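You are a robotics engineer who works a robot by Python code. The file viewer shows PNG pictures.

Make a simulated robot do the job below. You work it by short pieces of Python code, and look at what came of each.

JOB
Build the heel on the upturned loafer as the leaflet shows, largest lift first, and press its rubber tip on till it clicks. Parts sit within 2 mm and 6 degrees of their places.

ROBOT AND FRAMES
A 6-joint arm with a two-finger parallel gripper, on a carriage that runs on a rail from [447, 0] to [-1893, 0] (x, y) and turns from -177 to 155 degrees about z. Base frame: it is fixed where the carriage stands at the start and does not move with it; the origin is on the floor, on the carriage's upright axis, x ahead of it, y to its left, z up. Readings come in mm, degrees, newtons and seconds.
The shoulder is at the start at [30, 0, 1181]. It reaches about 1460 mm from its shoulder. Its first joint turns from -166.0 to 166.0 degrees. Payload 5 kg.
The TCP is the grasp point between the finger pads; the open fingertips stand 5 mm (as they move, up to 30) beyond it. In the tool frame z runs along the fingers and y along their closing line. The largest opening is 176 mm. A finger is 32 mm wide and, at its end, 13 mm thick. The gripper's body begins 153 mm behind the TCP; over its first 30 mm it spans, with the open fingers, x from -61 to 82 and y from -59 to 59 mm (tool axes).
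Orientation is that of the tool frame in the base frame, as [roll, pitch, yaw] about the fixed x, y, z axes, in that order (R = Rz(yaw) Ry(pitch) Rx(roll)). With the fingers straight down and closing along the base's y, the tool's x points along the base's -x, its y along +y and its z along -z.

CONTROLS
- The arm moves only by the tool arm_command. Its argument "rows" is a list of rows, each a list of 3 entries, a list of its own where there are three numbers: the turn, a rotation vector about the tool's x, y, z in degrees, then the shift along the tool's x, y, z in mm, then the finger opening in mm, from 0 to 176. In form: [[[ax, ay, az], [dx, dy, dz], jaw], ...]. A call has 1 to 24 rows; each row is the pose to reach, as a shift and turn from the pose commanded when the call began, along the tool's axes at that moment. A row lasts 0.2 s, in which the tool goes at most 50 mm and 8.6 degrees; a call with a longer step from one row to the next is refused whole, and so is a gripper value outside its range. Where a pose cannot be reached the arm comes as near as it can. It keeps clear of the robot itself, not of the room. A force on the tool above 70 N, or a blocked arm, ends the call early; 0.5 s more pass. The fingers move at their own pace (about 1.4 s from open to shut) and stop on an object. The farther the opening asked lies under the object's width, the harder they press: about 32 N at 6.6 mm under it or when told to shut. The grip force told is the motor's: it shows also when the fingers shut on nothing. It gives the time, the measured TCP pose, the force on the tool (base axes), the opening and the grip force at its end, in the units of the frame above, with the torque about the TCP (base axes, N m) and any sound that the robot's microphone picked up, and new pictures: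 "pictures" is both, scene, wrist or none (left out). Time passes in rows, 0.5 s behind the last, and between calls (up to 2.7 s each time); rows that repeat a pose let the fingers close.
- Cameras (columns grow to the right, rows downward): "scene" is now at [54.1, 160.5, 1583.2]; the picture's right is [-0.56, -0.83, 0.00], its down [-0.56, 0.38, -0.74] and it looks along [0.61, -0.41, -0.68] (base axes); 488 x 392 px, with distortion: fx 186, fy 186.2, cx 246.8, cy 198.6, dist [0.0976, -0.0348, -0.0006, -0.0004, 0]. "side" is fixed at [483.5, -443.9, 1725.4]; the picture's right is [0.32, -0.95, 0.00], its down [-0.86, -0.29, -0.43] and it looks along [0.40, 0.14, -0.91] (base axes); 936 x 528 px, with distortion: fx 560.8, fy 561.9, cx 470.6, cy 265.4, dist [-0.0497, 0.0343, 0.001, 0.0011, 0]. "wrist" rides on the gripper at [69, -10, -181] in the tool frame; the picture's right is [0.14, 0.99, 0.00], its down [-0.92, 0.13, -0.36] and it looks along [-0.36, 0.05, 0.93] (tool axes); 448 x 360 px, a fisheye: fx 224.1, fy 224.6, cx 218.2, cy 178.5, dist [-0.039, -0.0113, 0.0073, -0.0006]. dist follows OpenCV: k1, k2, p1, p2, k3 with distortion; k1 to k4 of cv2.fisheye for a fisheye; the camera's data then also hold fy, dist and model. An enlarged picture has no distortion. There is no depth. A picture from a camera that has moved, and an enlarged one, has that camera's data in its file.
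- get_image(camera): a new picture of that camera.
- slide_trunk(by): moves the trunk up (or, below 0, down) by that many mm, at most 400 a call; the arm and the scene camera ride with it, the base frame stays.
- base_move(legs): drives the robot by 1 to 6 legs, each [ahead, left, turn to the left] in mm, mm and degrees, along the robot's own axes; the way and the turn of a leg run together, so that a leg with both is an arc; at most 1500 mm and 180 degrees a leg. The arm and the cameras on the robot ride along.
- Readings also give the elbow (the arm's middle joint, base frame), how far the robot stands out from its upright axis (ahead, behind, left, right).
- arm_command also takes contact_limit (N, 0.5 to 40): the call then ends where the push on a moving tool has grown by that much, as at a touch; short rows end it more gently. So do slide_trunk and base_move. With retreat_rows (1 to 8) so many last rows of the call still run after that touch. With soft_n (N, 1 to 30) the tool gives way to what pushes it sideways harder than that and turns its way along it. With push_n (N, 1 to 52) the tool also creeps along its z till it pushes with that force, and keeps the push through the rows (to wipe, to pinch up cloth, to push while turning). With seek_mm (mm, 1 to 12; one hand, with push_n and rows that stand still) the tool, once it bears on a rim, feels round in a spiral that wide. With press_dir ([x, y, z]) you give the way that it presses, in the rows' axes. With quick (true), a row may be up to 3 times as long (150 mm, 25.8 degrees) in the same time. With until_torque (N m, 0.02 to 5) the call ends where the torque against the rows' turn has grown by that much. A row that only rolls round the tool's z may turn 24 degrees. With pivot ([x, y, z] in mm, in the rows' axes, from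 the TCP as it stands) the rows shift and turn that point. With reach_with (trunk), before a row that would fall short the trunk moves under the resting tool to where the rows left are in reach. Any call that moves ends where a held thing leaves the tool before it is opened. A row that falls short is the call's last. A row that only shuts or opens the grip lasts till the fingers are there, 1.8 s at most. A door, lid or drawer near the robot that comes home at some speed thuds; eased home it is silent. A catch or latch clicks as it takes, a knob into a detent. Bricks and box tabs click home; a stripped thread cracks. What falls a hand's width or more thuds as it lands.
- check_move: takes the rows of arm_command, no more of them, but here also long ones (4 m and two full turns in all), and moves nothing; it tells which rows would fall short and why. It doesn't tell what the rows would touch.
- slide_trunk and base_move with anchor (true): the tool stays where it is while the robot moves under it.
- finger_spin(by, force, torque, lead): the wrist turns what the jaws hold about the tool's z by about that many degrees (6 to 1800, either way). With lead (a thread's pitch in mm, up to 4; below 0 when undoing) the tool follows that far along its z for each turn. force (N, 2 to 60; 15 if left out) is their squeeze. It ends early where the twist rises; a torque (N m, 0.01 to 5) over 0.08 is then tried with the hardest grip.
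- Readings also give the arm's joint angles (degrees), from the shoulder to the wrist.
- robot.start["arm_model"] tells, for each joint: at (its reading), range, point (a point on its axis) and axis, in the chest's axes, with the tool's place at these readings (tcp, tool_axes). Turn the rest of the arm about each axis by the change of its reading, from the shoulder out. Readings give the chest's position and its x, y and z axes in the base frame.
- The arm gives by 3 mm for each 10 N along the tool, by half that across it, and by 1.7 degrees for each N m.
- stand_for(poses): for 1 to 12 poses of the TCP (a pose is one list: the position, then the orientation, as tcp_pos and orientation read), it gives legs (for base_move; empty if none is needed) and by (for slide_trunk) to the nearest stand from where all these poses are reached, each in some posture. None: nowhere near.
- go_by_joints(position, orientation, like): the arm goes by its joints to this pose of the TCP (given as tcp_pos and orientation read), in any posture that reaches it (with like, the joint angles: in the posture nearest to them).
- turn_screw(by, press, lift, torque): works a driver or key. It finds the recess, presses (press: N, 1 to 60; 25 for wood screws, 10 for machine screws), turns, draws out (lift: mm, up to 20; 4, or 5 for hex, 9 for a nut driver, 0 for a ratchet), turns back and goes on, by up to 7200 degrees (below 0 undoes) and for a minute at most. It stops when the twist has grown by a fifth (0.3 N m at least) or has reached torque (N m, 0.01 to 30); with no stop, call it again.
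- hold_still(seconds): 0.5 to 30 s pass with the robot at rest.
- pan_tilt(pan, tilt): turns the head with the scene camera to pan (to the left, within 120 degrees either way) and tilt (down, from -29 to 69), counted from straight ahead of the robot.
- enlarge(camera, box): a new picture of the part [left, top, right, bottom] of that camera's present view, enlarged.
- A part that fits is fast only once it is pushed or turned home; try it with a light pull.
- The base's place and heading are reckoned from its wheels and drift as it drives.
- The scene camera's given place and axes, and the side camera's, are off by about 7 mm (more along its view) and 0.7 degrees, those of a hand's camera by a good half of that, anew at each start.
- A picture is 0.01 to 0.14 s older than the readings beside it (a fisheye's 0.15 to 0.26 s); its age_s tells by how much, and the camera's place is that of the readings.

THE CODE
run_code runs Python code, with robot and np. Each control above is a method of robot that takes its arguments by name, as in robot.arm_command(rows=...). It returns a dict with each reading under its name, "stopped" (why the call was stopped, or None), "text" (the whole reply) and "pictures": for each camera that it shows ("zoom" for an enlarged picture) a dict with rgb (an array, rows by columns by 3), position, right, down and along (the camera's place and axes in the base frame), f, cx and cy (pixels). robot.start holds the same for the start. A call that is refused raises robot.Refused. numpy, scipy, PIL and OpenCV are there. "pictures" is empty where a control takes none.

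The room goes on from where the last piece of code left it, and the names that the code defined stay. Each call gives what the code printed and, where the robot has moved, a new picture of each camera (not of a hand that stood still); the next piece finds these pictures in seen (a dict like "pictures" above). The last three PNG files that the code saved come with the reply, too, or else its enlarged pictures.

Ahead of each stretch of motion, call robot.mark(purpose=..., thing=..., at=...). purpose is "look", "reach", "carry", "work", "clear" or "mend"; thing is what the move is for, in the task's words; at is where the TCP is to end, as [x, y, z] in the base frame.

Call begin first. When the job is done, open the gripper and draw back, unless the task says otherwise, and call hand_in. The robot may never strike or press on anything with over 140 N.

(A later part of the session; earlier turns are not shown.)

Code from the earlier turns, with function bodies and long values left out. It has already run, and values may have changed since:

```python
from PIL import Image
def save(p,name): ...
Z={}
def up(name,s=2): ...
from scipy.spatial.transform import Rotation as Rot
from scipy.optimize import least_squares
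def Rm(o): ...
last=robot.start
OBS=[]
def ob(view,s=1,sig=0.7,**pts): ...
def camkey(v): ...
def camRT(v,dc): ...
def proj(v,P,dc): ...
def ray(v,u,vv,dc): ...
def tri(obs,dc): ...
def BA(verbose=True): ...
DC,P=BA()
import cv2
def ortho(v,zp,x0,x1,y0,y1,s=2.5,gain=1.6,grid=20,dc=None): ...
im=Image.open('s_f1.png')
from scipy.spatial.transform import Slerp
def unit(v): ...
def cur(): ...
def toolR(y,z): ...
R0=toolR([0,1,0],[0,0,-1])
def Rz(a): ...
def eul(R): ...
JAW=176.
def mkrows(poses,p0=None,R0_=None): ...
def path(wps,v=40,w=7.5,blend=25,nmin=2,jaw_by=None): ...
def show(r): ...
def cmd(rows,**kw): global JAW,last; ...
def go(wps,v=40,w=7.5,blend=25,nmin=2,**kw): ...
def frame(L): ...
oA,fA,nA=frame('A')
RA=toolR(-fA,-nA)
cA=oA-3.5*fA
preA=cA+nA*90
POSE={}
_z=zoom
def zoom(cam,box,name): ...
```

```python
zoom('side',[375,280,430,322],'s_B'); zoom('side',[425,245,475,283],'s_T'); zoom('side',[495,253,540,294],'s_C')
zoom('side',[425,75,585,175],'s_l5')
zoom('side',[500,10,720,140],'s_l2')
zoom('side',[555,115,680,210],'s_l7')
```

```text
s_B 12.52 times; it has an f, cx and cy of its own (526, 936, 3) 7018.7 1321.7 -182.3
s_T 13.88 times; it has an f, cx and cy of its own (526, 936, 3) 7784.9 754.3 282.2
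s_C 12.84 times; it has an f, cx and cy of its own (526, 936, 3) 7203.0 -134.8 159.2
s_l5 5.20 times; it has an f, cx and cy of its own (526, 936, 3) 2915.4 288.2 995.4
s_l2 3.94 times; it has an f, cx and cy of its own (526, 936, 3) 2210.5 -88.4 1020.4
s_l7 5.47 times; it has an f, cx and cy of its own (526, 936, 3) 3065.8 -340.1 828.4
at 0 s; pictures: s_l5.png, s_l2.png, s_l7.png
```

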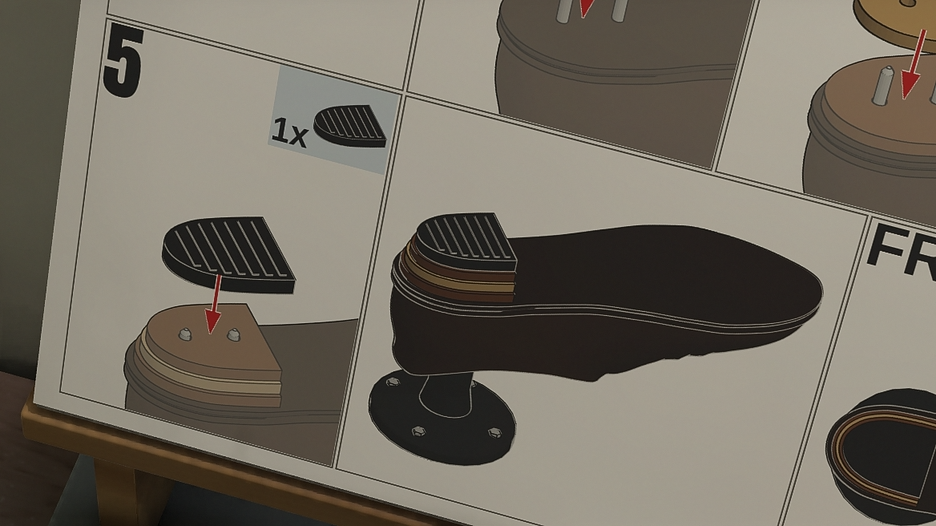

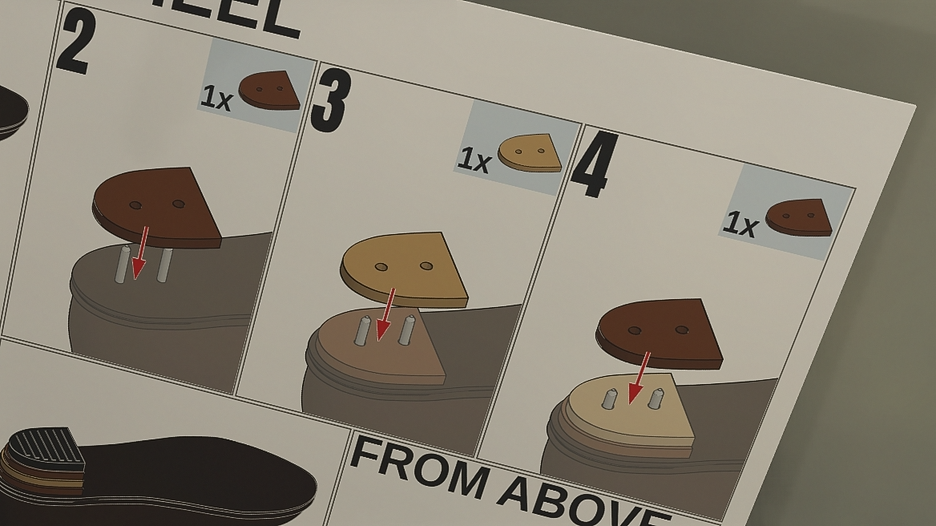

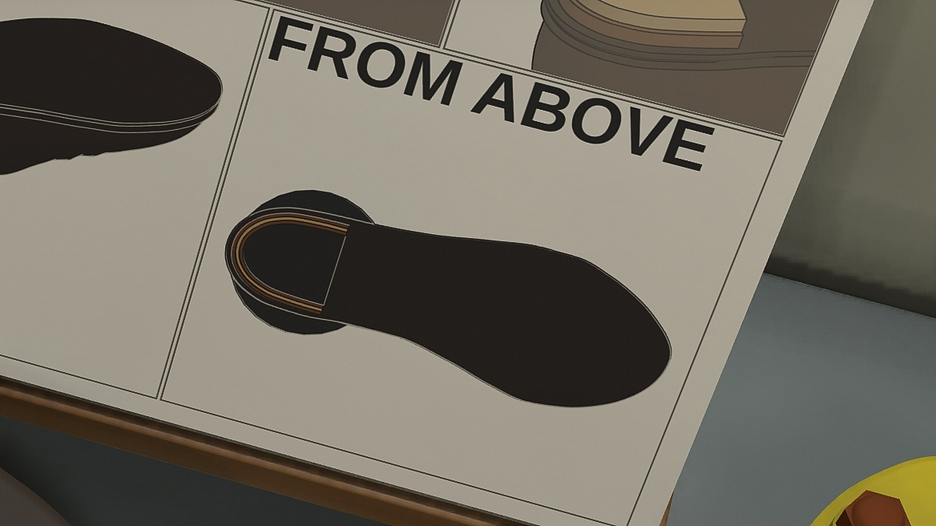

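```python
robot.mark(purpose='reach',thing='largest lift',at=(cA+25*nA).tolist())
go([(cA+nA*150,RA,80),(cA+nA*75,RA,80)],v=42,blend=45)
```

```text
{'time': 3.1, 'tcp_pos': [716.4, -319.2, 875.4], 'orientation': [-174.4, 29.7, -149.4], 'ft_force': [-0.4, -0.2, 0.7], 'wrist_torque': [-0.01, -0.07, -0.02], 'finger_gap': 80.5, 'finger_force': 0.1, 'joint angles': [35.4, 44.9, 0.0, 121.1, 100.2, 24.6, -161.6], 'stopped': None}
at 3 s; pictures: scene, wrist, side
```

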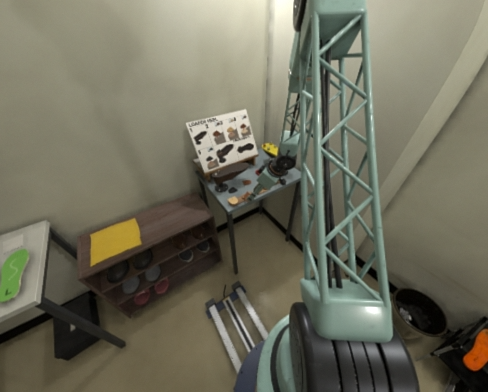

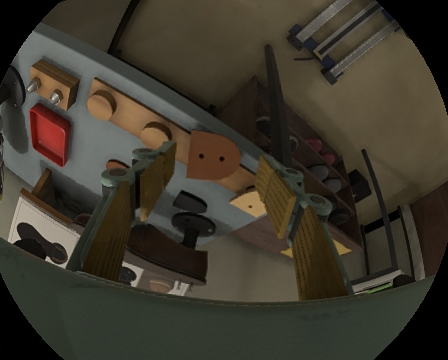

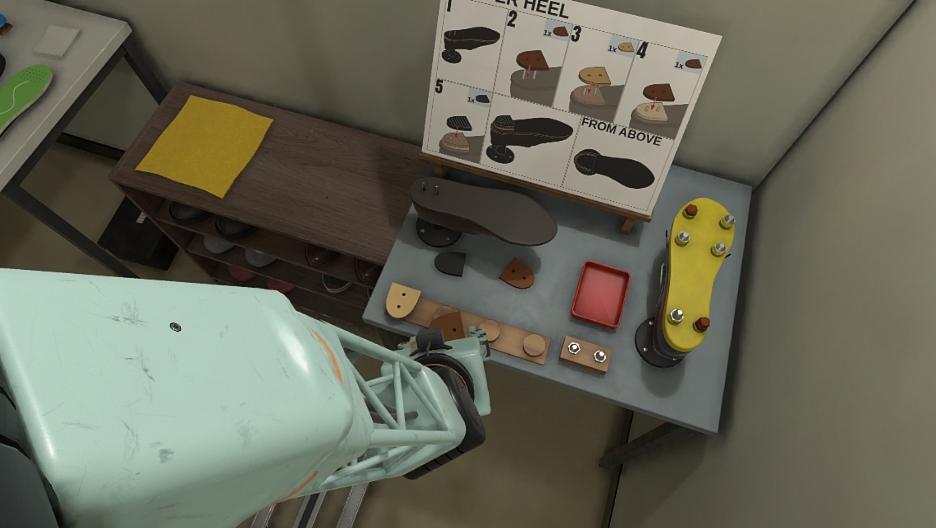

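```python
print(last['text'])
print(seen['wrist']['position'],cur()[0]+cur()[1]@np.array([69,-10,-181]))
zoom('wrist',[178,120,252,194],'w1_A'); up('w1_A')
zoom('wrist',[145,110,285,250],'w1_all'); up('w1_all')
zoom('scene',[222,175,270,213],'sc1_A'); up('sc1_A')
print(Z['w1_A']['position'],Z['sc1_A']['position'])
```

```text
time: 3.1
tcp_pos: [716.4, -319.2, 875.4]
orientation: [-174.4, 29.7, -149.4]
ft_force: [-0.4, -0.2, 0.7]
wrist_torque: [-0.01, -0.07, -0.02]
finger_gap: 80.5
finger_force: 0.1
joint angles: [35.4, 44.9, 0.0, 121.1, 100.2, 24.6, -161.6]
elbow: [434.0, -283.7, 1609.1]
joints allow a turn about the tool's z of: [330.0, -10.0]
trunk travel left (down, up): [-148.0, 202.0]
robot x, y, heading: [-1.8, 2.1, -0.1]
stands out: [766.0, 2122.0, 353.0, 443.0]
chest position: [-0.3, -0.8, 1182.2]
chest axes: [[1.0, -0.0001, 0.0002], [0.0001, 1.0, 0.0], [-0.0002, 0.0, 1.0]]
head pan, tilt: [-33.7, 42.7]
[ 584.4 -387.6 1000.2] [ 583.65 -388.75  998.53]
w1_A 5.84 times; it has an f, cx and cy of its own (448, 448, 3) 1308.4 243.7 355.0
w1_all 2.96 times; it has an f, cx and cy of its own (448, 448, 3) 662.5 234.9 218.6
sc1_A 10.18 times; it has an f, cx and cy of its own (392, 488, 3) 1893.0 252.0 242.3
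[ 584.4 -387.6 1000.2] [  53.9  160.5 1583.3]
at 3 s; pictures: w1_A.png, w1_all.png, sc1_A.png
```

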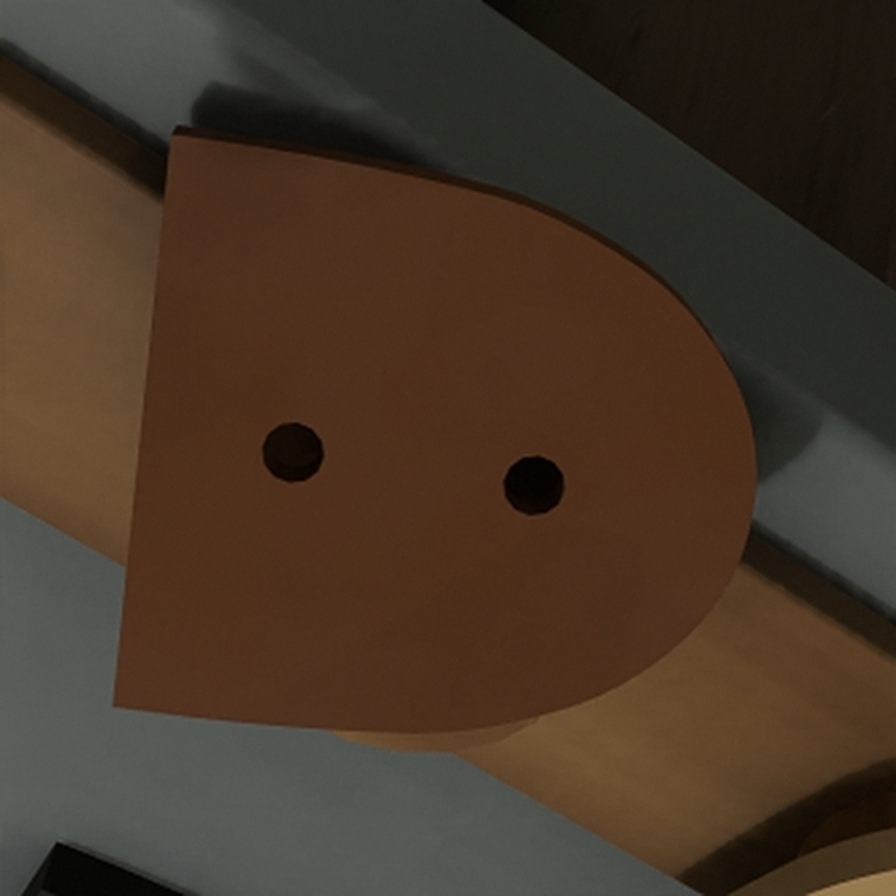

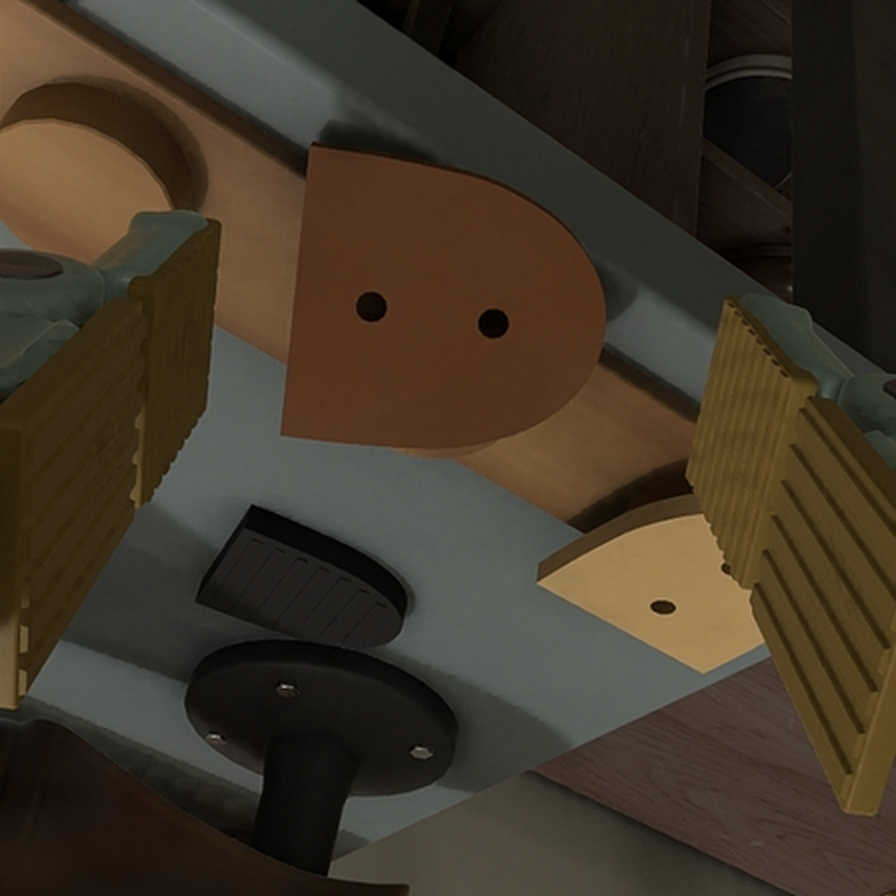

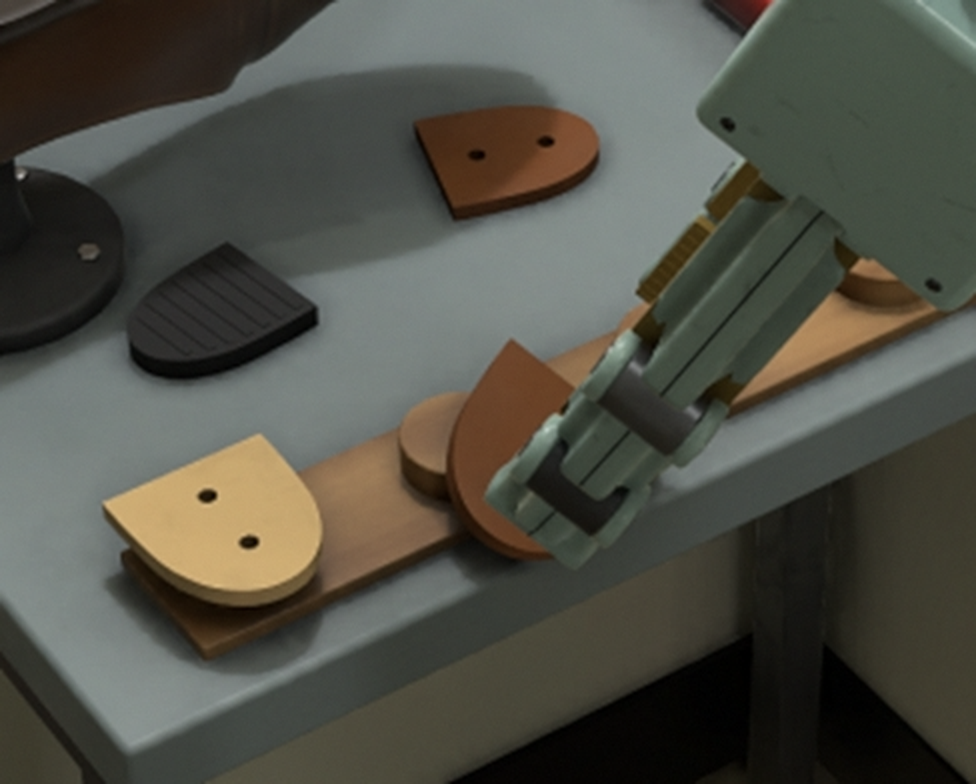

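```python
ob('w1_A',2,sig=1.0,AF=(293,452),AB=(534,485.5),A1=(114,706),A2=(172,135))
ob('w1_all',2,BF=(663,607),B1=(706,673),B2=(537,582),T1=(195,600),T2=(241,527),bolt1=(287,691),bolt2=(421,753))
DC,P=BA()
def rep():
  for L in 'ABC':
    F,B,c1,c2=[P[L+k] for k in ['F','B','1','2']]
    n=np.cross(c2-B,c1-B); n/=np.linalg.norm(n)
    print(L,'holes',np.linalg.norm(F-B),'width',np.linalg.norm(c1-c2),'F to edge',np.linalg.norm((c1+c2)/2-F),'n',n.round(3).tolist(),'dir',(F-B)/np.linalg.norm(F-B),np.degrees(np.arctan2(*(F-B)[1::-1])))
rep()
p,R=cur()
for k in ['AF','AB','A1','A2']: print(k,R.T@(P[k]-p))
for v in ['w0_A','w1_A']:
    p_,R_=POSE[v]; print(R_.T@(Z[v]['position']-p_), (R_.T@np.stack([Z[v][k] for k in ['right','down','along']],1)).round(4).tolist())
zoom('wrist',[140,130,200,190],'w1_f1'); zoom('wrist',[238,142,298,202],'w1_f2')
def gam(a,g=0.6): return (255*(a/255.)**g).astype(np.uint8)
Image.fromarray(gam(np.hstack([Z['w1_f1']['rgb'],Z['w1_f2']['rgb']]))).resize((1792,896),Image.LANCZOS).save('wf.png')
```

```text
rms 0.6642796745339066 max 2.394525405261376
{'w': array([-1.51,  3.32,  0.71, -0.23,  0.03, -0.14]), 'sc': array([-0.87, -0.22, 16.76,  0.42, -0.48,  0.93]), 's': array([-7.22, -0.5 , -4.15,  0.05,  0.56,  0.32])}
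A1 [ 791.96 -322.89  841.11] [1.3  2.08 1.85]
A2 [ 748.96 -348.06  811.89] [1.43 2.06 1.95]
AB [ 752.75 -301.28  823.08] [1.38 2.07 1.9 ]
AF [ 763.71 -322.39  825.15] [1.37 2.07 1.9 ]
B1 [ 811.47 -192.2   828.58] [1.22 2.12 1.86]
B2 [ 811.05 -245.77  828.64] [1.23 2.11 1.86]
BB [ 772.34 -218.63  828.82] [1.32 2.08 1.89]
BF [ 796.46 -218.83  828.78] [1.26 2.1  1.86]
C1 [ 886.64 -364.16  811.86] [1.22 2.19 2.  ]
C2 [ 934.19 -379.38  811.35] [1.19 2.24 2.04]
CB [ 898.74 -408.62  811.81] [1.26 2.22 2.04]
CF [ 906.01 -385.81  811.89] [1.22 2.21 2.03]
PB [ 954.39 -204.84  942.14] [0.95 2.18 1.92]
PBb [ 954.22 -204.82  920.48] [0.95 2.19 1.92]
PF [ 954.14 -228.77  942.38] [0.95 2.18 1.92]
PFb [ 954.19 -228.67  920.44] [0.95 2.19 1.91]
T1 [ 912.97 -293.72  812.75] [1.08 2.19 1.86]
T2 [ 869.01 -300.65  812.53] [1.16 2.15 1.86]
bolt1 [ 929.6  -252.9   817.73] [1.03 2.21 1.86]
bolt2 [ 930.15 -203.22  817.58] [1.02 2.23 1.88]
A holes 23.87475366183387 width 57.752565469866695 F to edge 14.783931093592459 n [-0.486, -0.166, 0.858] dir [ 0.46 -0.88  0.09] -62.54236767941672
B holes 24.12727188119588 width 53.57401391738612 F to edge 14.797809414551788 n [0.005, 0.001, 1.0] dir [ 1.   -0.01 -0.  ] -0.4708699074168744
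C holes 23.93966216938923 width 49.92428178836527 F to edge 14.717672301155899 n [0.011, 0.002, 1.0] dir [0.3  0.95 0.  ] 72.32139551613604
AF [ -9.07 -20.55  65.34]
AB [-9.17  3.32 65.45]
A1 [-37.87 -35.48  64.85]
A2 [ 19.88 -35.19  65.52]
[  67.89   -7.71 -179.51] [[0.1383, -0.9232, -0.3584], [0.9904, 0.1284, 0.0514], [-0.0016, -0.3621, 0.9321]]
[  67.1    -9.48 -181.89] [[0.135, -0.9231, -0.3601], [0.9909, 0.1266, 0.047], [0.0023, -0.3632, 0.9317]]
w1_f1 6.86 times; it has an f, cx and cy of its own (448, 448, 3) 1538.4 573.4 360.2
w1_f2 6.91 times; it has an f, cx and cy of its own (448, 448, 3) 1548.1 -136.9 271.9
at 3 s; pictures: w1_f1.png, w1_f2.png, wf.png
```

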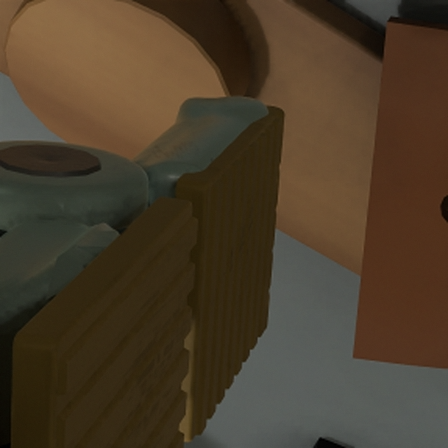

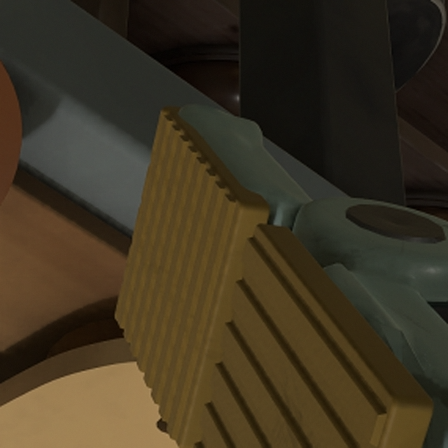

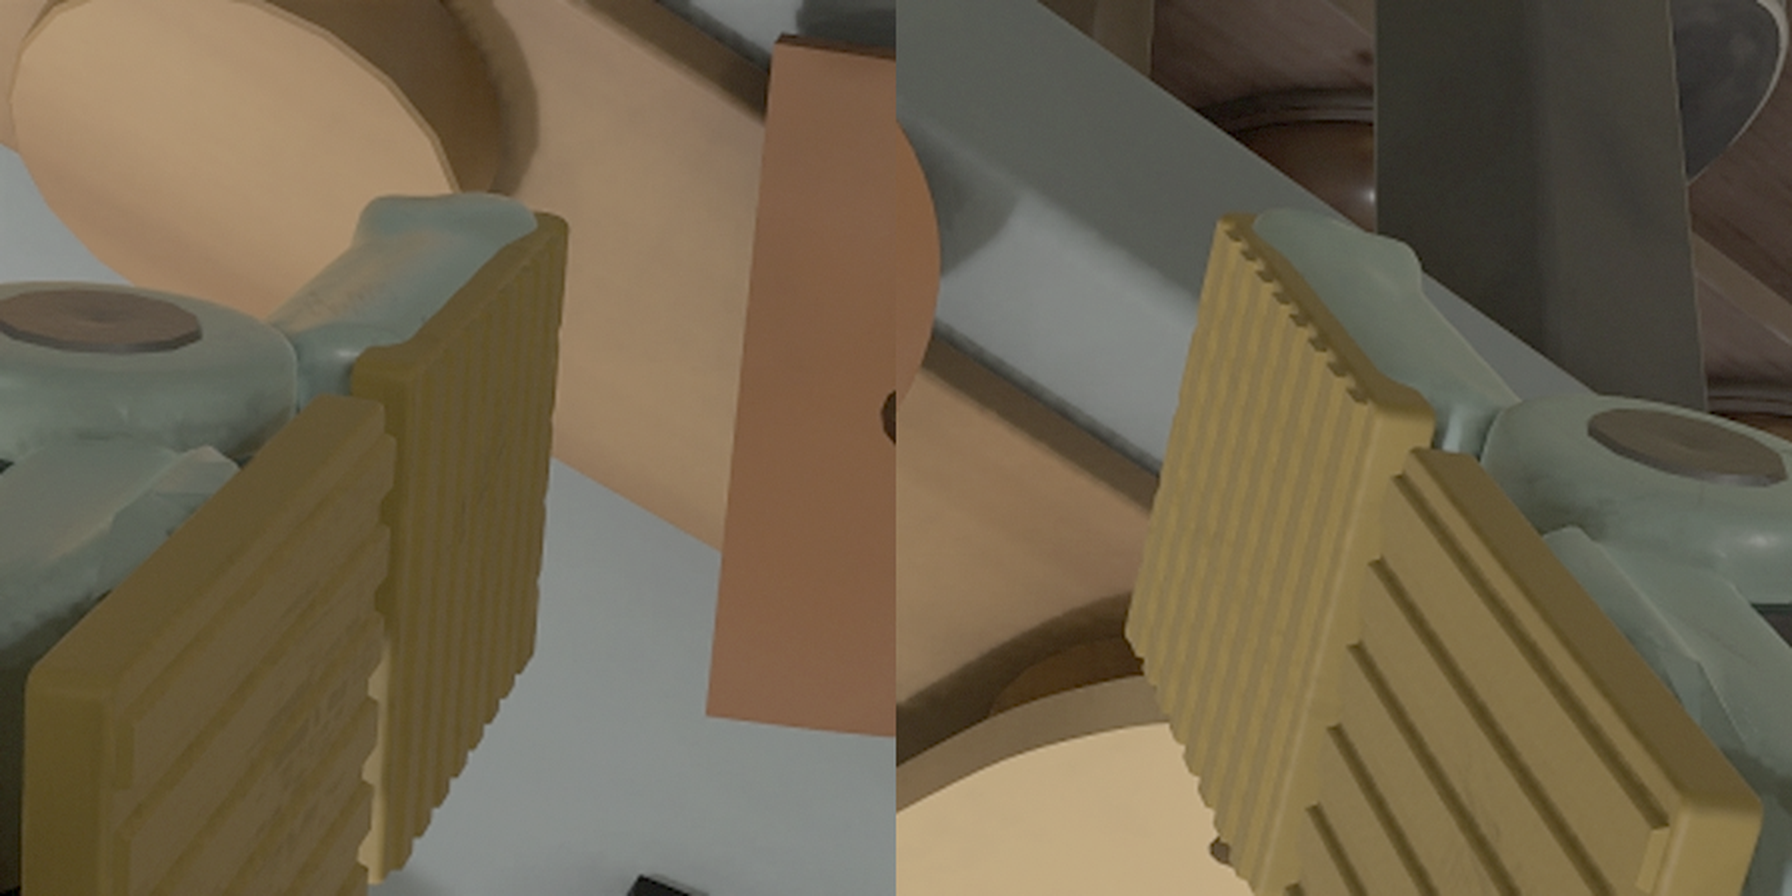

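```python
def s2(u,v): return ((u+.5)/2-.5,(v+.5)/2-.5)
Rn=np.array([[0.1367,-0.9232,-0.3592],[0.9906,0.1275,0.0492],[0.0003,-0.3626,0.9319]]); U,_,Vt=np.linalg.svd(Rn); Rn=U@Vt
tn=np.array([67.5,-8.6,-180.7])
FO=[('w1_f1',(568,220),1,-40.2,'z80'),('w1_f1',(535,658),-1,-40.2,'z80'),('w1_f2',(324,218),1,40.2,'z80'),('w1_f2',(229,633),-1,40.2,'z80'),
    ('w0_f1',(831,232),1,-88,'z176'),('w0_f1',(833,362),-1,-88,'z176'),('w0_f2',(102,186),1,88,'z176'),('w0_f2',(64,305),-1,88,'z176')]
FP=[('w1_f1',(408,378),1,-40.2,'z80',0),('w1_f2',(476,405),1,40.2,'z80',0),('w1_f1',(112,693),1,-40.2,'z80',1),('w1_f2',(785,805),1,40.2,'z80',1),
    ('w0_f1',(722,276),1,-88,'z176',0),('w0_f2',(210,258),1,88,'z176',0),('w0_f1',(489,378),1,-88,'z176',1),('w0_f2',(428,419),1,88,'z176',1),('w0_f1',(526,590),-1,-88,'z176',1),('w0_f2',(324,597),-1,88,'z176',1)]
def pj(v,Pt,Rc,tc):
    z=Z[v]; q=(np.asarray(Pt,float)-tc)@Rc; return np.stack([z['f']*q[...,0]/q[...,2]+z['cx'],z['f']*q[...,1]/q[...,2]+z['cy']],-1)
def ff(x):
    Rc=Rn@Rot.from_rotvec(np.radians(x[3:6])).as_matrix(); tc=tn+Rn@x[:3]; zz={'z80':x[6],'z176':x[7]}; hw=x[8]
    r=[x[:6]/[2.5,2.5,3.5,.3,.3,.3],[(x[7]-4.7)/.7,(hw-15.6)/.7]]
    for v,uv,sx,y,zk in FO: r.append((pj(v,[sx*hw,y,zz[zk]],Rc,tc)-s2(*uv))/(Z[v]['f']/1000+.5))
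    for v,uv,sx,y,zk,i in FP: r.append((pj(v,[sx*hw,y+np.sign(y)*x[11],zz[zk]-x[9+i]],Rc,tc)-s2(*uv))/(Z[v]['f']/600+1))
    return np.concatenate(r)
s=least_squares(ff,[0,0,0,0,0,0,28,5,16,35,75,0.5]); print(s.x,np.sqrt(np.diag(np.linalg.inv(s.jac.T@s.jac)))); print(s.fun)
print(tn+Rn@s.x[:3])
```

```text
[-0.45  1.38  4.33  0.03  0.34 -0.57 27.67  4.58 15.54 39.19 89.98  2.41] [0.46 0.6  0.73 0.15 0.13 0.07 0.8  0.69 0.11 0.78 0.52 0.29]
[-0.18  0.55  1.24  0.1   1.14 -1.9  -0.17 -0.09  0.47  1.45 -0.14 -0.54 -0.08  0.13  0.18  0.22  0.28  0.11  0.67 -0.33  1.17 -1.04 -0.03 -0.14 -0.64 -1.14
  2.15  0.41  0.93  0.35 -1.05 -0.13 -0.13 -0.45 -0.69 -0.81 -1.42  0.53 -1.77 -1.08 -0.54  0.88  0.02  0.56]
[  64.61   -8.65 -177.16]
at 3 s; pictures: none, as the robot has not moved
```

```python
am=robot.start['arm_model']
def FK(q):
    p=np.array(am['tcp'],float); R=np.array(am['tool_axes'],float).T
    for i in range(6,-1,-1):
        ax=np.array(am['axis'][i],float)
        if not ax.any(): continue
        M=Rot.from_rotvec(unit(ax)*np.radians(q[i]-am['at'][i])).as_matrix(); o=np.array(am['point'][i]); p=o+M@(p-o); R=M@R
    return p+[0,0,1181],R
ps,Rs=FK(am['at']); pr,Rr=np.array(robot.start['tcp_pos']),Rm(robot.start['orientation'])
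pc=ps+Rs@Rr.T@(cA+nA*75-pr); Rc=Rs@Rr.T@RA
print('cmd',pc,eul(Rc)); pf,Rf=FK(last['joint angles']); print('fk',pf,eul(Rf)); print('read',last['tcp_pos'],last['orientation'])
def camR(z):
    R=np.stack([z['right'],z['down'],z['along']],1).astype(float); U,_,Vt=np.linalg.svd(R); return U@Vt
Rrep=Rs.T@camR(Z['w0_A']); trep=Rs.T@(Z['w0_A']['position']-ps)
def fromcam(z):
    R=camR(z)@Rrep.T; return z['position']-R@trep,R
p1,R1=fromcam(Z['w1_A']); print('cam',p1,eul(R1)); print(trep,Rrep.round(4).tolist())
```

```text
cmd [ 715.01 -320.45  877.27] [-174.33   29.59 -149.57]
fk [ 716.26 -320.34  875.96] [-174.31   29.7  -149.46]
read [716.4, -319.2, 875.4] [-174.4, 29.7, -149.4]
cam [ 716.94 -320.84  877.08] [-174.4    29.71 -149.62]
[  67.62   -8.2  -180.39] [[0.1383, -0.9226, -0.3601], [0.9904, 0.129, 0.0499], [0.0005, -0.3636, 0.9316]]
at 3 s; pictures: none, as the robot has not moved
```

```python
STOP={}
def addstop(k,zw=None):
    zw=zw or seen['wrist']
    c=[FK(last['joint angles']),cur(),fromcam(zw)]
    STOP[k]=(np.mean([a[0] for a in c],0),Rot.from_matrix([a[1] for a in c]).mean().as_matrix())
    print('stop',k,STOP[k][0],eul(STOP[k][1]),[a[0] for a in c])
STOP['w0']=(ps,Rs); addstop('w1',Z['w1_A'])
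FIX={'s':(camR(Z['s_A']),Z['s_A']['position']),'sc':(camR(Z['sc0_A']),Z['sc0_A']['position'])}
def rv(d): return Rot.from_rotvec(np.radians(d)).as_matrix()
CAM={}
def key(v):
    k=v.split('_')[0]; return k if k.startswith('w') else ('sc' if k.startswith('sc') else 's')
def camRT(v,dc=None): return (dc if dc and 'w0' in dc else CAM)[key(v)]
EXTRA=[]
def BA2(verbose=True):
    global CAM,P,HE,TP,FZ,DC
    names=sorted({o[1] for o in OBS if len({key(q[0]) for q in OBS if q[1]==o[1]})>1}); sk=list(STOP); n0=18+6+6*len(sk)
    def un(x):
        he=(Rn@rv(x[3:6]),tn+Rn@x[:3]); cam={}; tp={}
        for k,d in (('sc',x[6:12]),('s',x[12:18])): cam[k]=(FIX[k][0]@rv(d[3:]),FIX[k][1]+FIX[k][0]@d[:3])
        for i,k in enumerate(sk):
            d=x[24+6*i:30+6*i]; p=STOP[k][0]+d[:3]; R=rv(d[3:])@STOP[k][1]; tp[k]=(p,R); cam[k]=(R@he[0],p+R@he[1])
        return he,cam,tp,{n:x[n0+3*i:n0+3+3*i] for i,n in enumerate(names)}
    x0=np.zeros(n0+3*len(names)); x0[18:24]=[28,5,15.6,39,90,2]
    cam=un(x0)[1]; x0[n0:]=np.concatenate([tri([o for o in OBS if o[1]==n],cam) for n in names])
    sg=np.array([2.5,2.5,3.5,.35,.35,.35]+[5,5,9,.6,.6,.6]*2)
    def f(x):
        he,cam,tp,PP=un(x); r=[x[:18]/sg,x[24:n0]/np.tile([.7,.7,.7,.1,.1,.1],len(sk))]
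        for (v,k,u,vv,s) in OBS:
            if k in PP: r.append((proj(v,PP[k],cam)-[u,vv])/s)
        zz={'z80':x[18],'z176':x[19]}; hw=x[20]; r.append([(x[19]-4.7)/.7,(hw-15.6)/.7])
        for v,uv,sx,y,zk in FO: r.append((pj(v,[sx*hw,y,zz[zk]],*he)-s2(*uv))/(Z[v]['f']/1000+.5))
        for v,uv,sx,y,zk,i in FP: r.append((pj(v,[sx*hw,y+np.sign(y)*x[23],zz[zk]-x[21+i]],*he)-s2(*uv))/(Z[v]['f']/400+2))
        for e in EXTRA: r.append(np.atleast_1d(e(PP,tp)))
        return np.concatenate(r)
    s=least_squares(f,x0); HE,CAM,TP,P=un(s.x); DC=CAM; FZ=s.x[18:24]; sd=np.sqrt(np.diag(np.linalg.inv(s.jac.T@s.jac)))
    print('rms',np.sqrt(np.mean(s.fun**2)),'max',np.abs(s.fun).max(),'he',s.x[:6],HE[1],'sc',s.x[6:12],'s',s.x[12:18],'fz',FZ)
    if verbose:
        for i,k in enumerate(sk): print(k,TP[k][0],eul(TP[k][1]),s.x[24+6*i:30+6*i])
        for i,n in enumerate(names): print(n,P[n],sd[n0+3*i:n0+3+3*i])
EXTRA.append(lambda Q,tp:np.array([Q['B1'][2]-Q['B2'][2],Q['BB'][2]-Q['B2'][2],Q['C1'][2]-Q['C2'][2],Q['CB'][2]-Q['C2'][2],Q['T1'][2]-Q['T2'][2],Q['PF'][2]-Q['PB'][2]])/.15)
BA2(); rep()
p,R=TP['w1']
for k in ['AF','AB','A1','A2']: print(k,R.T@(P[k]-p))
def onplane(v,uv,p0,n,s=1):
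    t,d=ray(v,(uv[0]+.5)/s-.5,(uv[1]+.5)/s-.5,CAM); n=np.array(n,float); return t+d*((np.array(p0)-t)@n)/(d@n)
oA,fA,nA=frame('A'); b=onplane('w1_A',(754,515),oA,nA,2); print('back',(b-oA)@fA,R.T@(b-p))
```

```text
stop w1 [ 716.53 -320.13  876.15] [-174.37   29.7  -149.49] [array([ 716.26, -320.34,  875.96]), array([ 716.4, -319.2,  875.4]), array([ 716.94, -320.84,  877.08])]
rms 0.5324077025487134 max 1.8672167210408093 he [-0.6   0.88  4.19 -0.12  0.4  -0.54] [  65.1    -8.87 -177.12] sc [ 1.75  1.61 16.8   0.23 -0.65  0.59] s [-4.68 -1.31 -0.26 -0.16  0.23  0.05] fz [27.64  4.45 15.6  38.86 89.75  2.57]
w0 [ 727.44 -151.41 1207.9 ] [-179.96    0.02  179.95] [ 0.04 -0.11  0.3  -0.04 -0.03 -0.05]
w1 [ 716.48 -320.05  875.93] [-174.43   29.69 -149.46] [-0.05  0.07 -0.22  0.04  0.04  0.06]
A1 [ 790.58 -320.61  835.89] [0.99 0.69 1.23]
A2 [ 747.63 -346.09  807.08] [1.   0.69 1.39]
AB [ 751.24 -299.31  817.87] [0.94 0.7  1.28]
AF [ 762.29 -320.33  820.06] [0.97 0.69 1.29]
B1 [ 809.37 -189.61  822.92] [0.97 0.8  1.21]
B2 [ 809.31 -243.27  822.96] [0.97 0.75 1.21]
BB [ 770.48 -216.31  823.  ] [0.92 0.74 1.21]
BF [ 794.58 -216.37  823.03] [0.95 0.76 1.23]
C1 [ 885.67 -361.32  805.88] [1.23 0.82 1.47]
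C2 [ 933.01 -376.22  805.87] [1.35 0.88 1.47]
CB [ 898.   -405.75  805.88] [1.28 0.86 1.47]
CF [ 905.07 -382.86  806.08] [1.31 0.86 1.55]
PB [ 953.06 -201.55  936.31] [1.16 0.84 1.22]
PBb [ 952.87 -201.48  914.5 ] [1.19 0.85 1.29]
PF [ 953.08 -225.52  936.32] [1.15 0.82 1.22]
PFb [ 952.96 -225.38  914.48] [1.19 0.83 1.28]
T1 [ 911.51 -290.54  806.85] [1.22 0.84 1.34]
T2 [ 867.52 -297.79  806.85] [1.12 0.79 1.33]
bolt1 [ 927.99 -249.56  811.66] [1.24 0.87 1.38]
bolt2 [ 928.32 -199.78  811.37] [1.22 0.91 1.38]
A holes 23.84970686049565 width 57.66021912974473 F to edge 14.763005202000704 n [-0.482, -0.162, 0.861] dir [ 0.46 -0.88  0.09] -62.2549013002066
B holes 24.103870035281414 width 53.664317264821335 F to edge 14.763235014457798 n [0.002, 0.001, 1.0] dir [ 1. -0.  0.] -0.1425740665511621
C holes 23.958187978619495 width 49.62604783435718 F to edge 14.725018949113641 n [0.0, -0.0, 1.0] dir [0.29 0.96 0.01] 72.84204439085703
AF [ -6.49 -16.81  69.97]
AB [-6.41  7.04 70.13]
A1 [-35.37 -31.52  69.65]
A2 [ 22.29 -31.62  69.95]
back -33.89600504986097 [-6.25 29.01 70.34]
at 3 s; pictures: none, as the robot has not moved
```

```python
def ztip(g): return 29.75-100*(1-np.sqrt(1-((g/2-22)/100)**2))
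oA,fA,nA=frame('A'); RA=toolR(-fA,-nA); gA=oA-3.6*fA+24.2*nA-2.0*RA[:,0]
def corners(p,R,g,dz=0): return [[p+R@np.array([sx*16,sy*(g/2+t),ztip(g)-dz]) for sx,t in ((1,0),(1,13),(-1,13),(-1,0))] for sy in (-1,1)]
ims=[]
for v in ['s_rack','w0_rack']:
    im=ortho(v,817,710,820,-410,-230,s=5,grid=10,gain=1.3)
    for c in corners(gA,RA,69):
        cv2.polylines(im,[np.array([[(-230-q[1])*5,(820-q[0])*5] for q in c]).astype(np.int32)],True,(255,0,0),1)
    ims.append(im)
Image.fromarray(np.vstack(ims)).save('o1.png')
print(np.array(corners(gA,RA,69)),gA,eul(RA))
o=[('s_rack','r',131,252,1),('w0_A','r',*s2(838,440),1),('sc0_A','r',*s2(226,626),1)]; print(tri(o,CAM))
```

```text
[[[ 762.94 -342.5   810.75]
  [ 768.95 -353.96  811.97]
  [ 792.77 -339.77  827.95]
  [ 786.75 -328.31  826.74]]

 [[ 731.01 -281.67  804.31]
  [ 725.   -270.21  803.1 ]
  [ 748.82 -256.02  819.08]
  [ 754.83 -267.48  820.3 ]]] [ 744.93 -309.67  840.47] [-173.82   29.97 -149.21]
[ 756.4  -192.06  805.79]
at 3 s; pictures: o1.png
```

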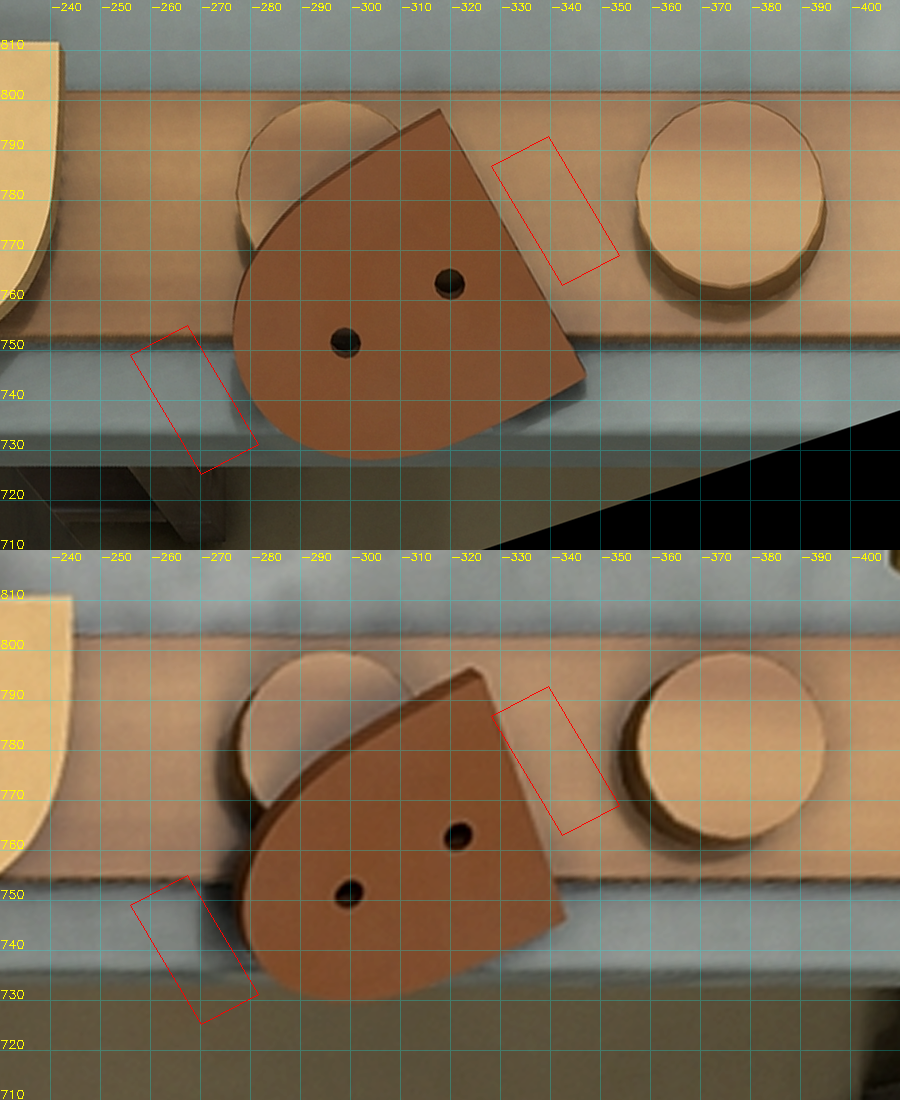

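```python
def readpose(): return np.array(last['tcp_pos'],float),Rm(last['orientation'])
EST=TP['w1']
def cur(): return EST
def addstop(k,zw=None):
    zw=zw or seen['wrist']
    c=[FK(last['joint angles']),readpose(),fromcam(zw)]
    c[0]=(c[0][0]+[0,0,-148-last['trunk travel left (down, up)'][0]],c[0][1])
    STOP[k]=(np.mean([a[0] for a in c],0),Rot.from_matrix([a[1] for a in c]).mean().as_matrix())
    print('stop',k,STOP[k][0],eul(STOP[k][1]),[a[0] for a in c],'est',EST[0],eul(EST[1]))
def cmd(rows,**kw):
    global last,JAW,EST
    last=robot.arm_command(rows=rows,**kw); JAW=rows[-1][2]; show(last)
    p,R=EST; EST=(p+R@np.array(rows[-1][1]),R@rv(rows[-1][0]))
    if last['stopped'] or 'push_n' in kw or np.linalg.norm(EST[0]-readpose()[0])>6: print('EST reset from',EST[0]); EST=readpose()
    print('EST',EST[0],eul(EST[1])); return last
rows=mkrows(path([(gA+18*nA,RA,69),(gA,RA,69)],v=10,blend=8))
print(robot.check_move(rows=rows)['text'])
if robot.check_move(rows=rows)['text'].startswith('every'):
    cmd(rows,contact_limit=6)
    zoom('wrist',[165,120,275,230],'w2_all'); up('w2_all')
    zoom('scene',[222,175,270,213],'sc2_A'); up('sc2_A')
```

```text
every row is in reach
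{'time': 5.6, 'tcp_pos': [743.9, -310.2, 839.9], 'orientation': [-174.0, 29.8, -149.2], 'ft_force': [0.5, -0.2, 0.6], 'wrist_torque': [-0.01, 0.0, -0.01], 'finger_gap': 69.1, 'finger_force': 0.2, 'joint angles': [33.3, 48.5, 0.0, 118.9, 106.0, 24.6, -165.9], 'stopped': None}
EST [ 744.93 -309.67  840.47] [-173.82   29.97 -149.21]
w2_all 3.87 times; it has an f, cx and cy of its own (448, 448, 3) 868.2 216.1 238.6
sc2_A 10.18 times; it has an f, cx and cy of its own (392, 488, 3) 1893.0 252.0 242.3
at 6 s; pictures: scene, wrist, side, w2_all.png, sc2_A.png
```

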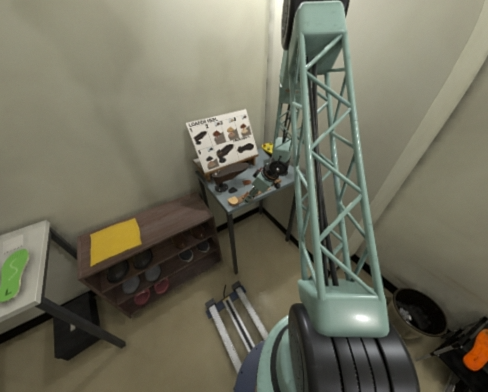

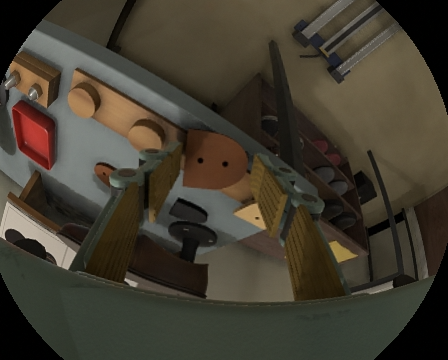

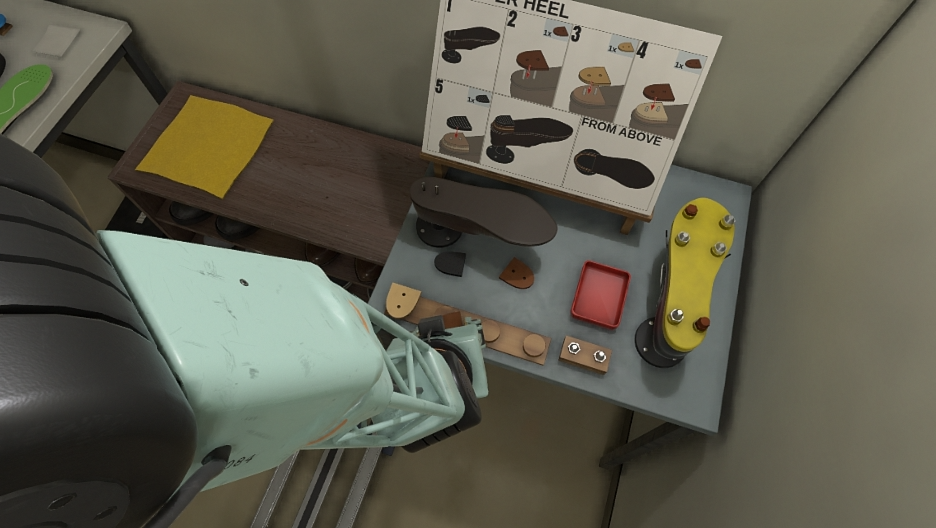

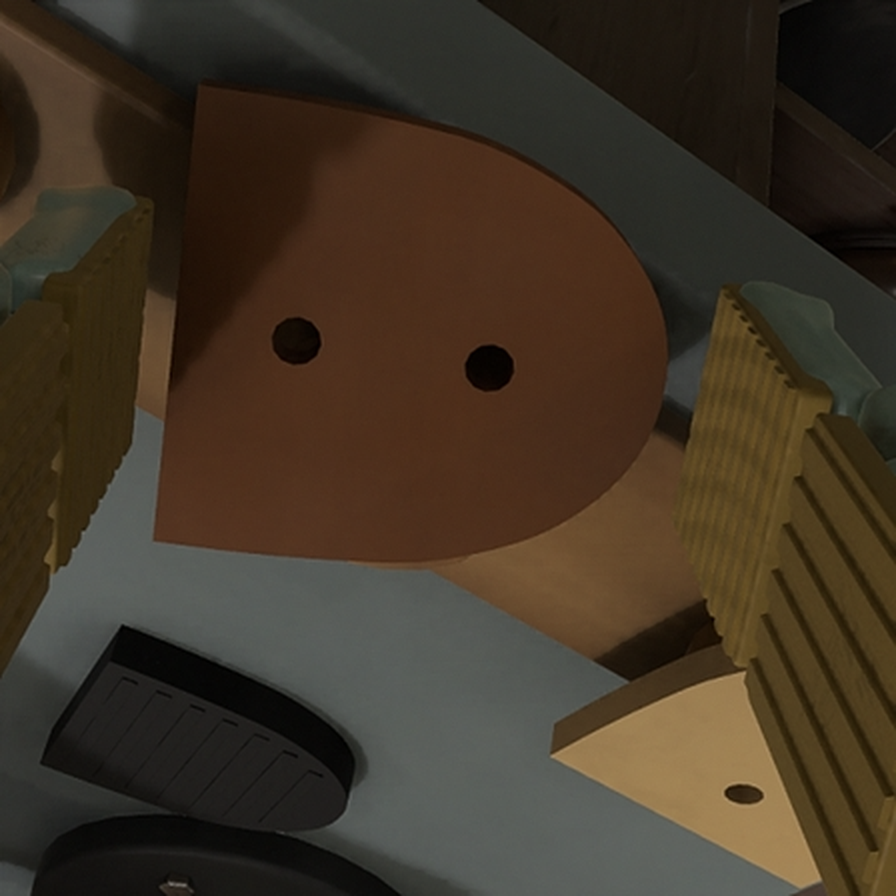

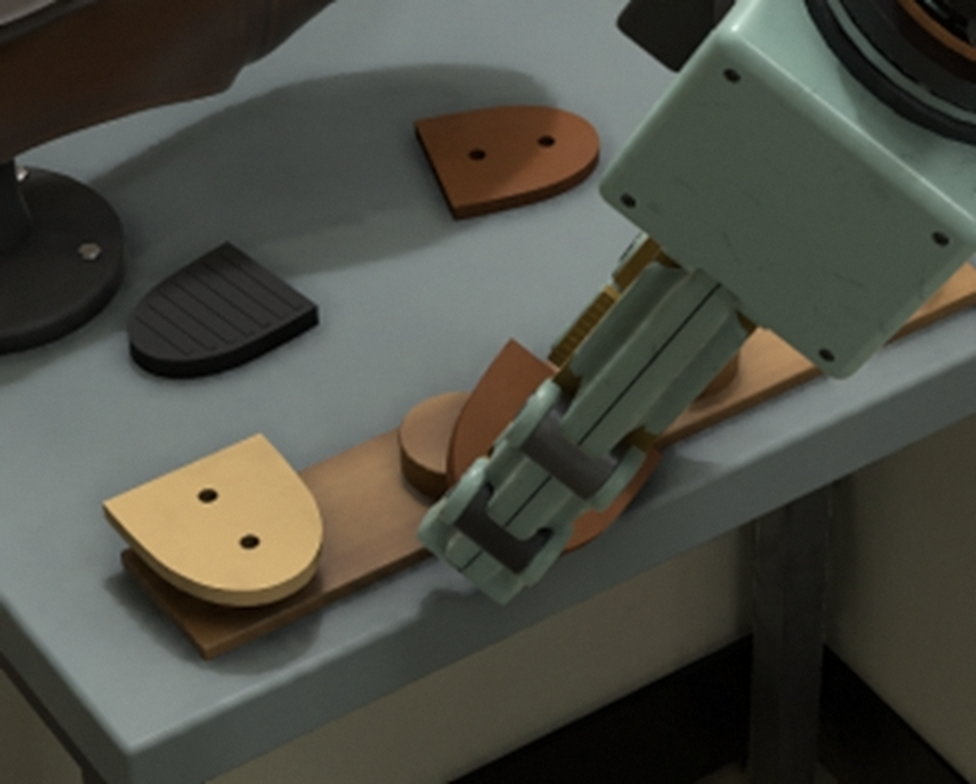

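```python
addstop('w2')
ob('w2_all',2,AF=(296,341),AB=(489,368),A1=(154,540),A2=(198,86),BF=(743.5,794),B2=(551,754),T1=(41,761),T2=(110,657))
BA2(False)
p,R=TP['w2']; print(p,eul(R))
for k in ['AF','AB','A1','A2']: print(k,R.T@(P[k]-p))
def overlay(v,polys,s=2,g=0.7,name=None,crop=None):
    im=np.array(Image.fromarray(gam(Z[v]['rgb'],g)).resize((Z[v]['rgb'].shape[1]*s,Z[v]['rgb'].shape[0]*s),Image.LANCZOS))
    for pl in polys:
        uv=(proj(v,np.array(pl),CAM)+.5)*s-.5
        if len(pl)==1: cv2.circle(im,tuple((uv[0]*16).astype(int)),40,(255,0,0),1,cv2.LINE_AA,4)
        else: cv2.polylines(im,[(uv*16).astype(np.int32)],True,(255,0,0),1,cv2.LINE_AA,4)
    if crop: im=im[crop[1]:crop[3],crop[0]:crop[2]]
    Image.fromarray(im).save(name or v+'_o.png')
zoom('scene',[238,193,258,209],'sc2_f')
overlay('sc2_f',corners(p,R,69)+[[P[k]] for k in ['A1','A2']])
```

```text
stop w2 [ 743.41 -310.47  840.39] [-173.98   29.8  -149.16] [array([ 743.56, -309.3 ,  841.3 ]), array([ 743.9, -310.2,  839.9]), array([ 742.77, -311.91,  839.99])] est [ 744.93 -309.67  840.47] [-173.82   29.97 -149.21]
rms 0.5380754705867408 max 1.9363070072013906 he [-0.51  1.07  4.15 -0.07  0.37 -0.55] [  64.95   -8.76 -177.22] sc [ 2.25  1.51 15.52  0.18 -0.67  0.54] s [-3.77 -1.83 -0.93 -0.2   0.19  0.  ] fz [27.61  4.42 15.6  38.99 89.85  2.52]
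[ 743.66 -310.25  841.1 ] [-173.95   29.82 -149.25]
AF [  1.62 -15.7   26.48]
AB [ 1.66  8.2  26.5 ]
A1 [-27.29 -30.5   26.36]
A2 [ 30.49 -30.52  26.48]
sc2_f 14.46 times; it has an f, cx and cy of its own (392, 488, 3) 2690.0 226.6 161.1
at 6 s; pictures: sc2_f.png, sc2_f_o.png
```

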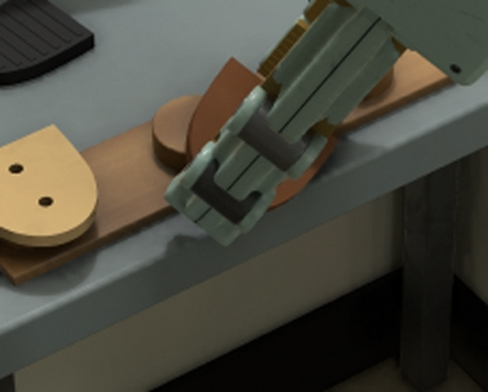

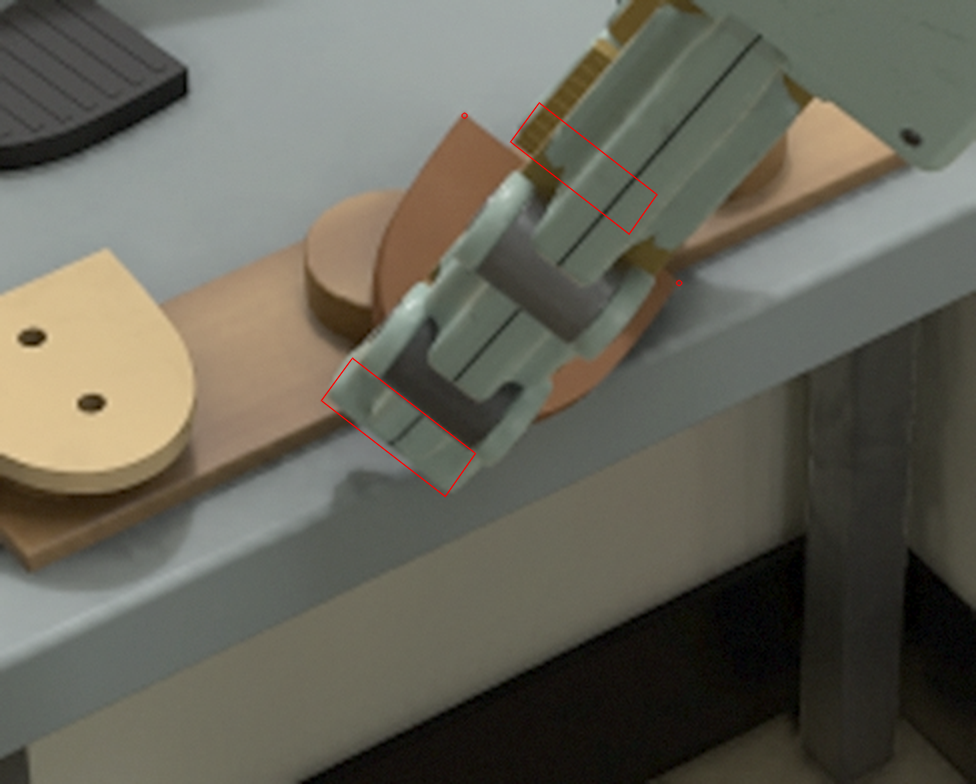

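```python
EST=TP['w2']
cmd([[[0,0,0],[0,0,2.3],69],[[0,0,0],[0,0,2.3],64],[[0,0,0],[0,0,2.3],58],[[0,0,0],[0,0,2.3],50]])
zoom('wrist',[165,120,275,230],'w3_all'); up('w3_all')
zoom('scene',[238,193,258,209],'sc3_f'); up('sc3_f')
```

```text
{'time': 6.6, 'tcp_pos': [744.7, -309.5, 840.3], 'orientation': [-174.0, 29.8, -149.2], 'ft_force': [0.1, -1.2, 0.4], 'wrist_torque': [-0.01, -0.01, 0.0], 'finger_gap': 60.8, 'finger_force': 29.1, 'joint angles': [33.3, 48.6, 0.0, 118.8, 106.1, 24.5, -165.8], 'stopped': None}
['mean force: [-0.11, -0.11, 0.46]']
EST [ 744.76 -309.88  839.12] [-173.95   29.82 -149.25]
w3_all 3.87 times; it has an f, cx and cy of its own (448, 448, 3) 868.2 216.1 238.6
sc3_f 14.46 times; it has an f, cx and cy of its own (392, 488, 3) 2690.0 226.6 161.1
at 7 s; pictures: scene, wrist, side, w3_all.png, sc3_f.png
```

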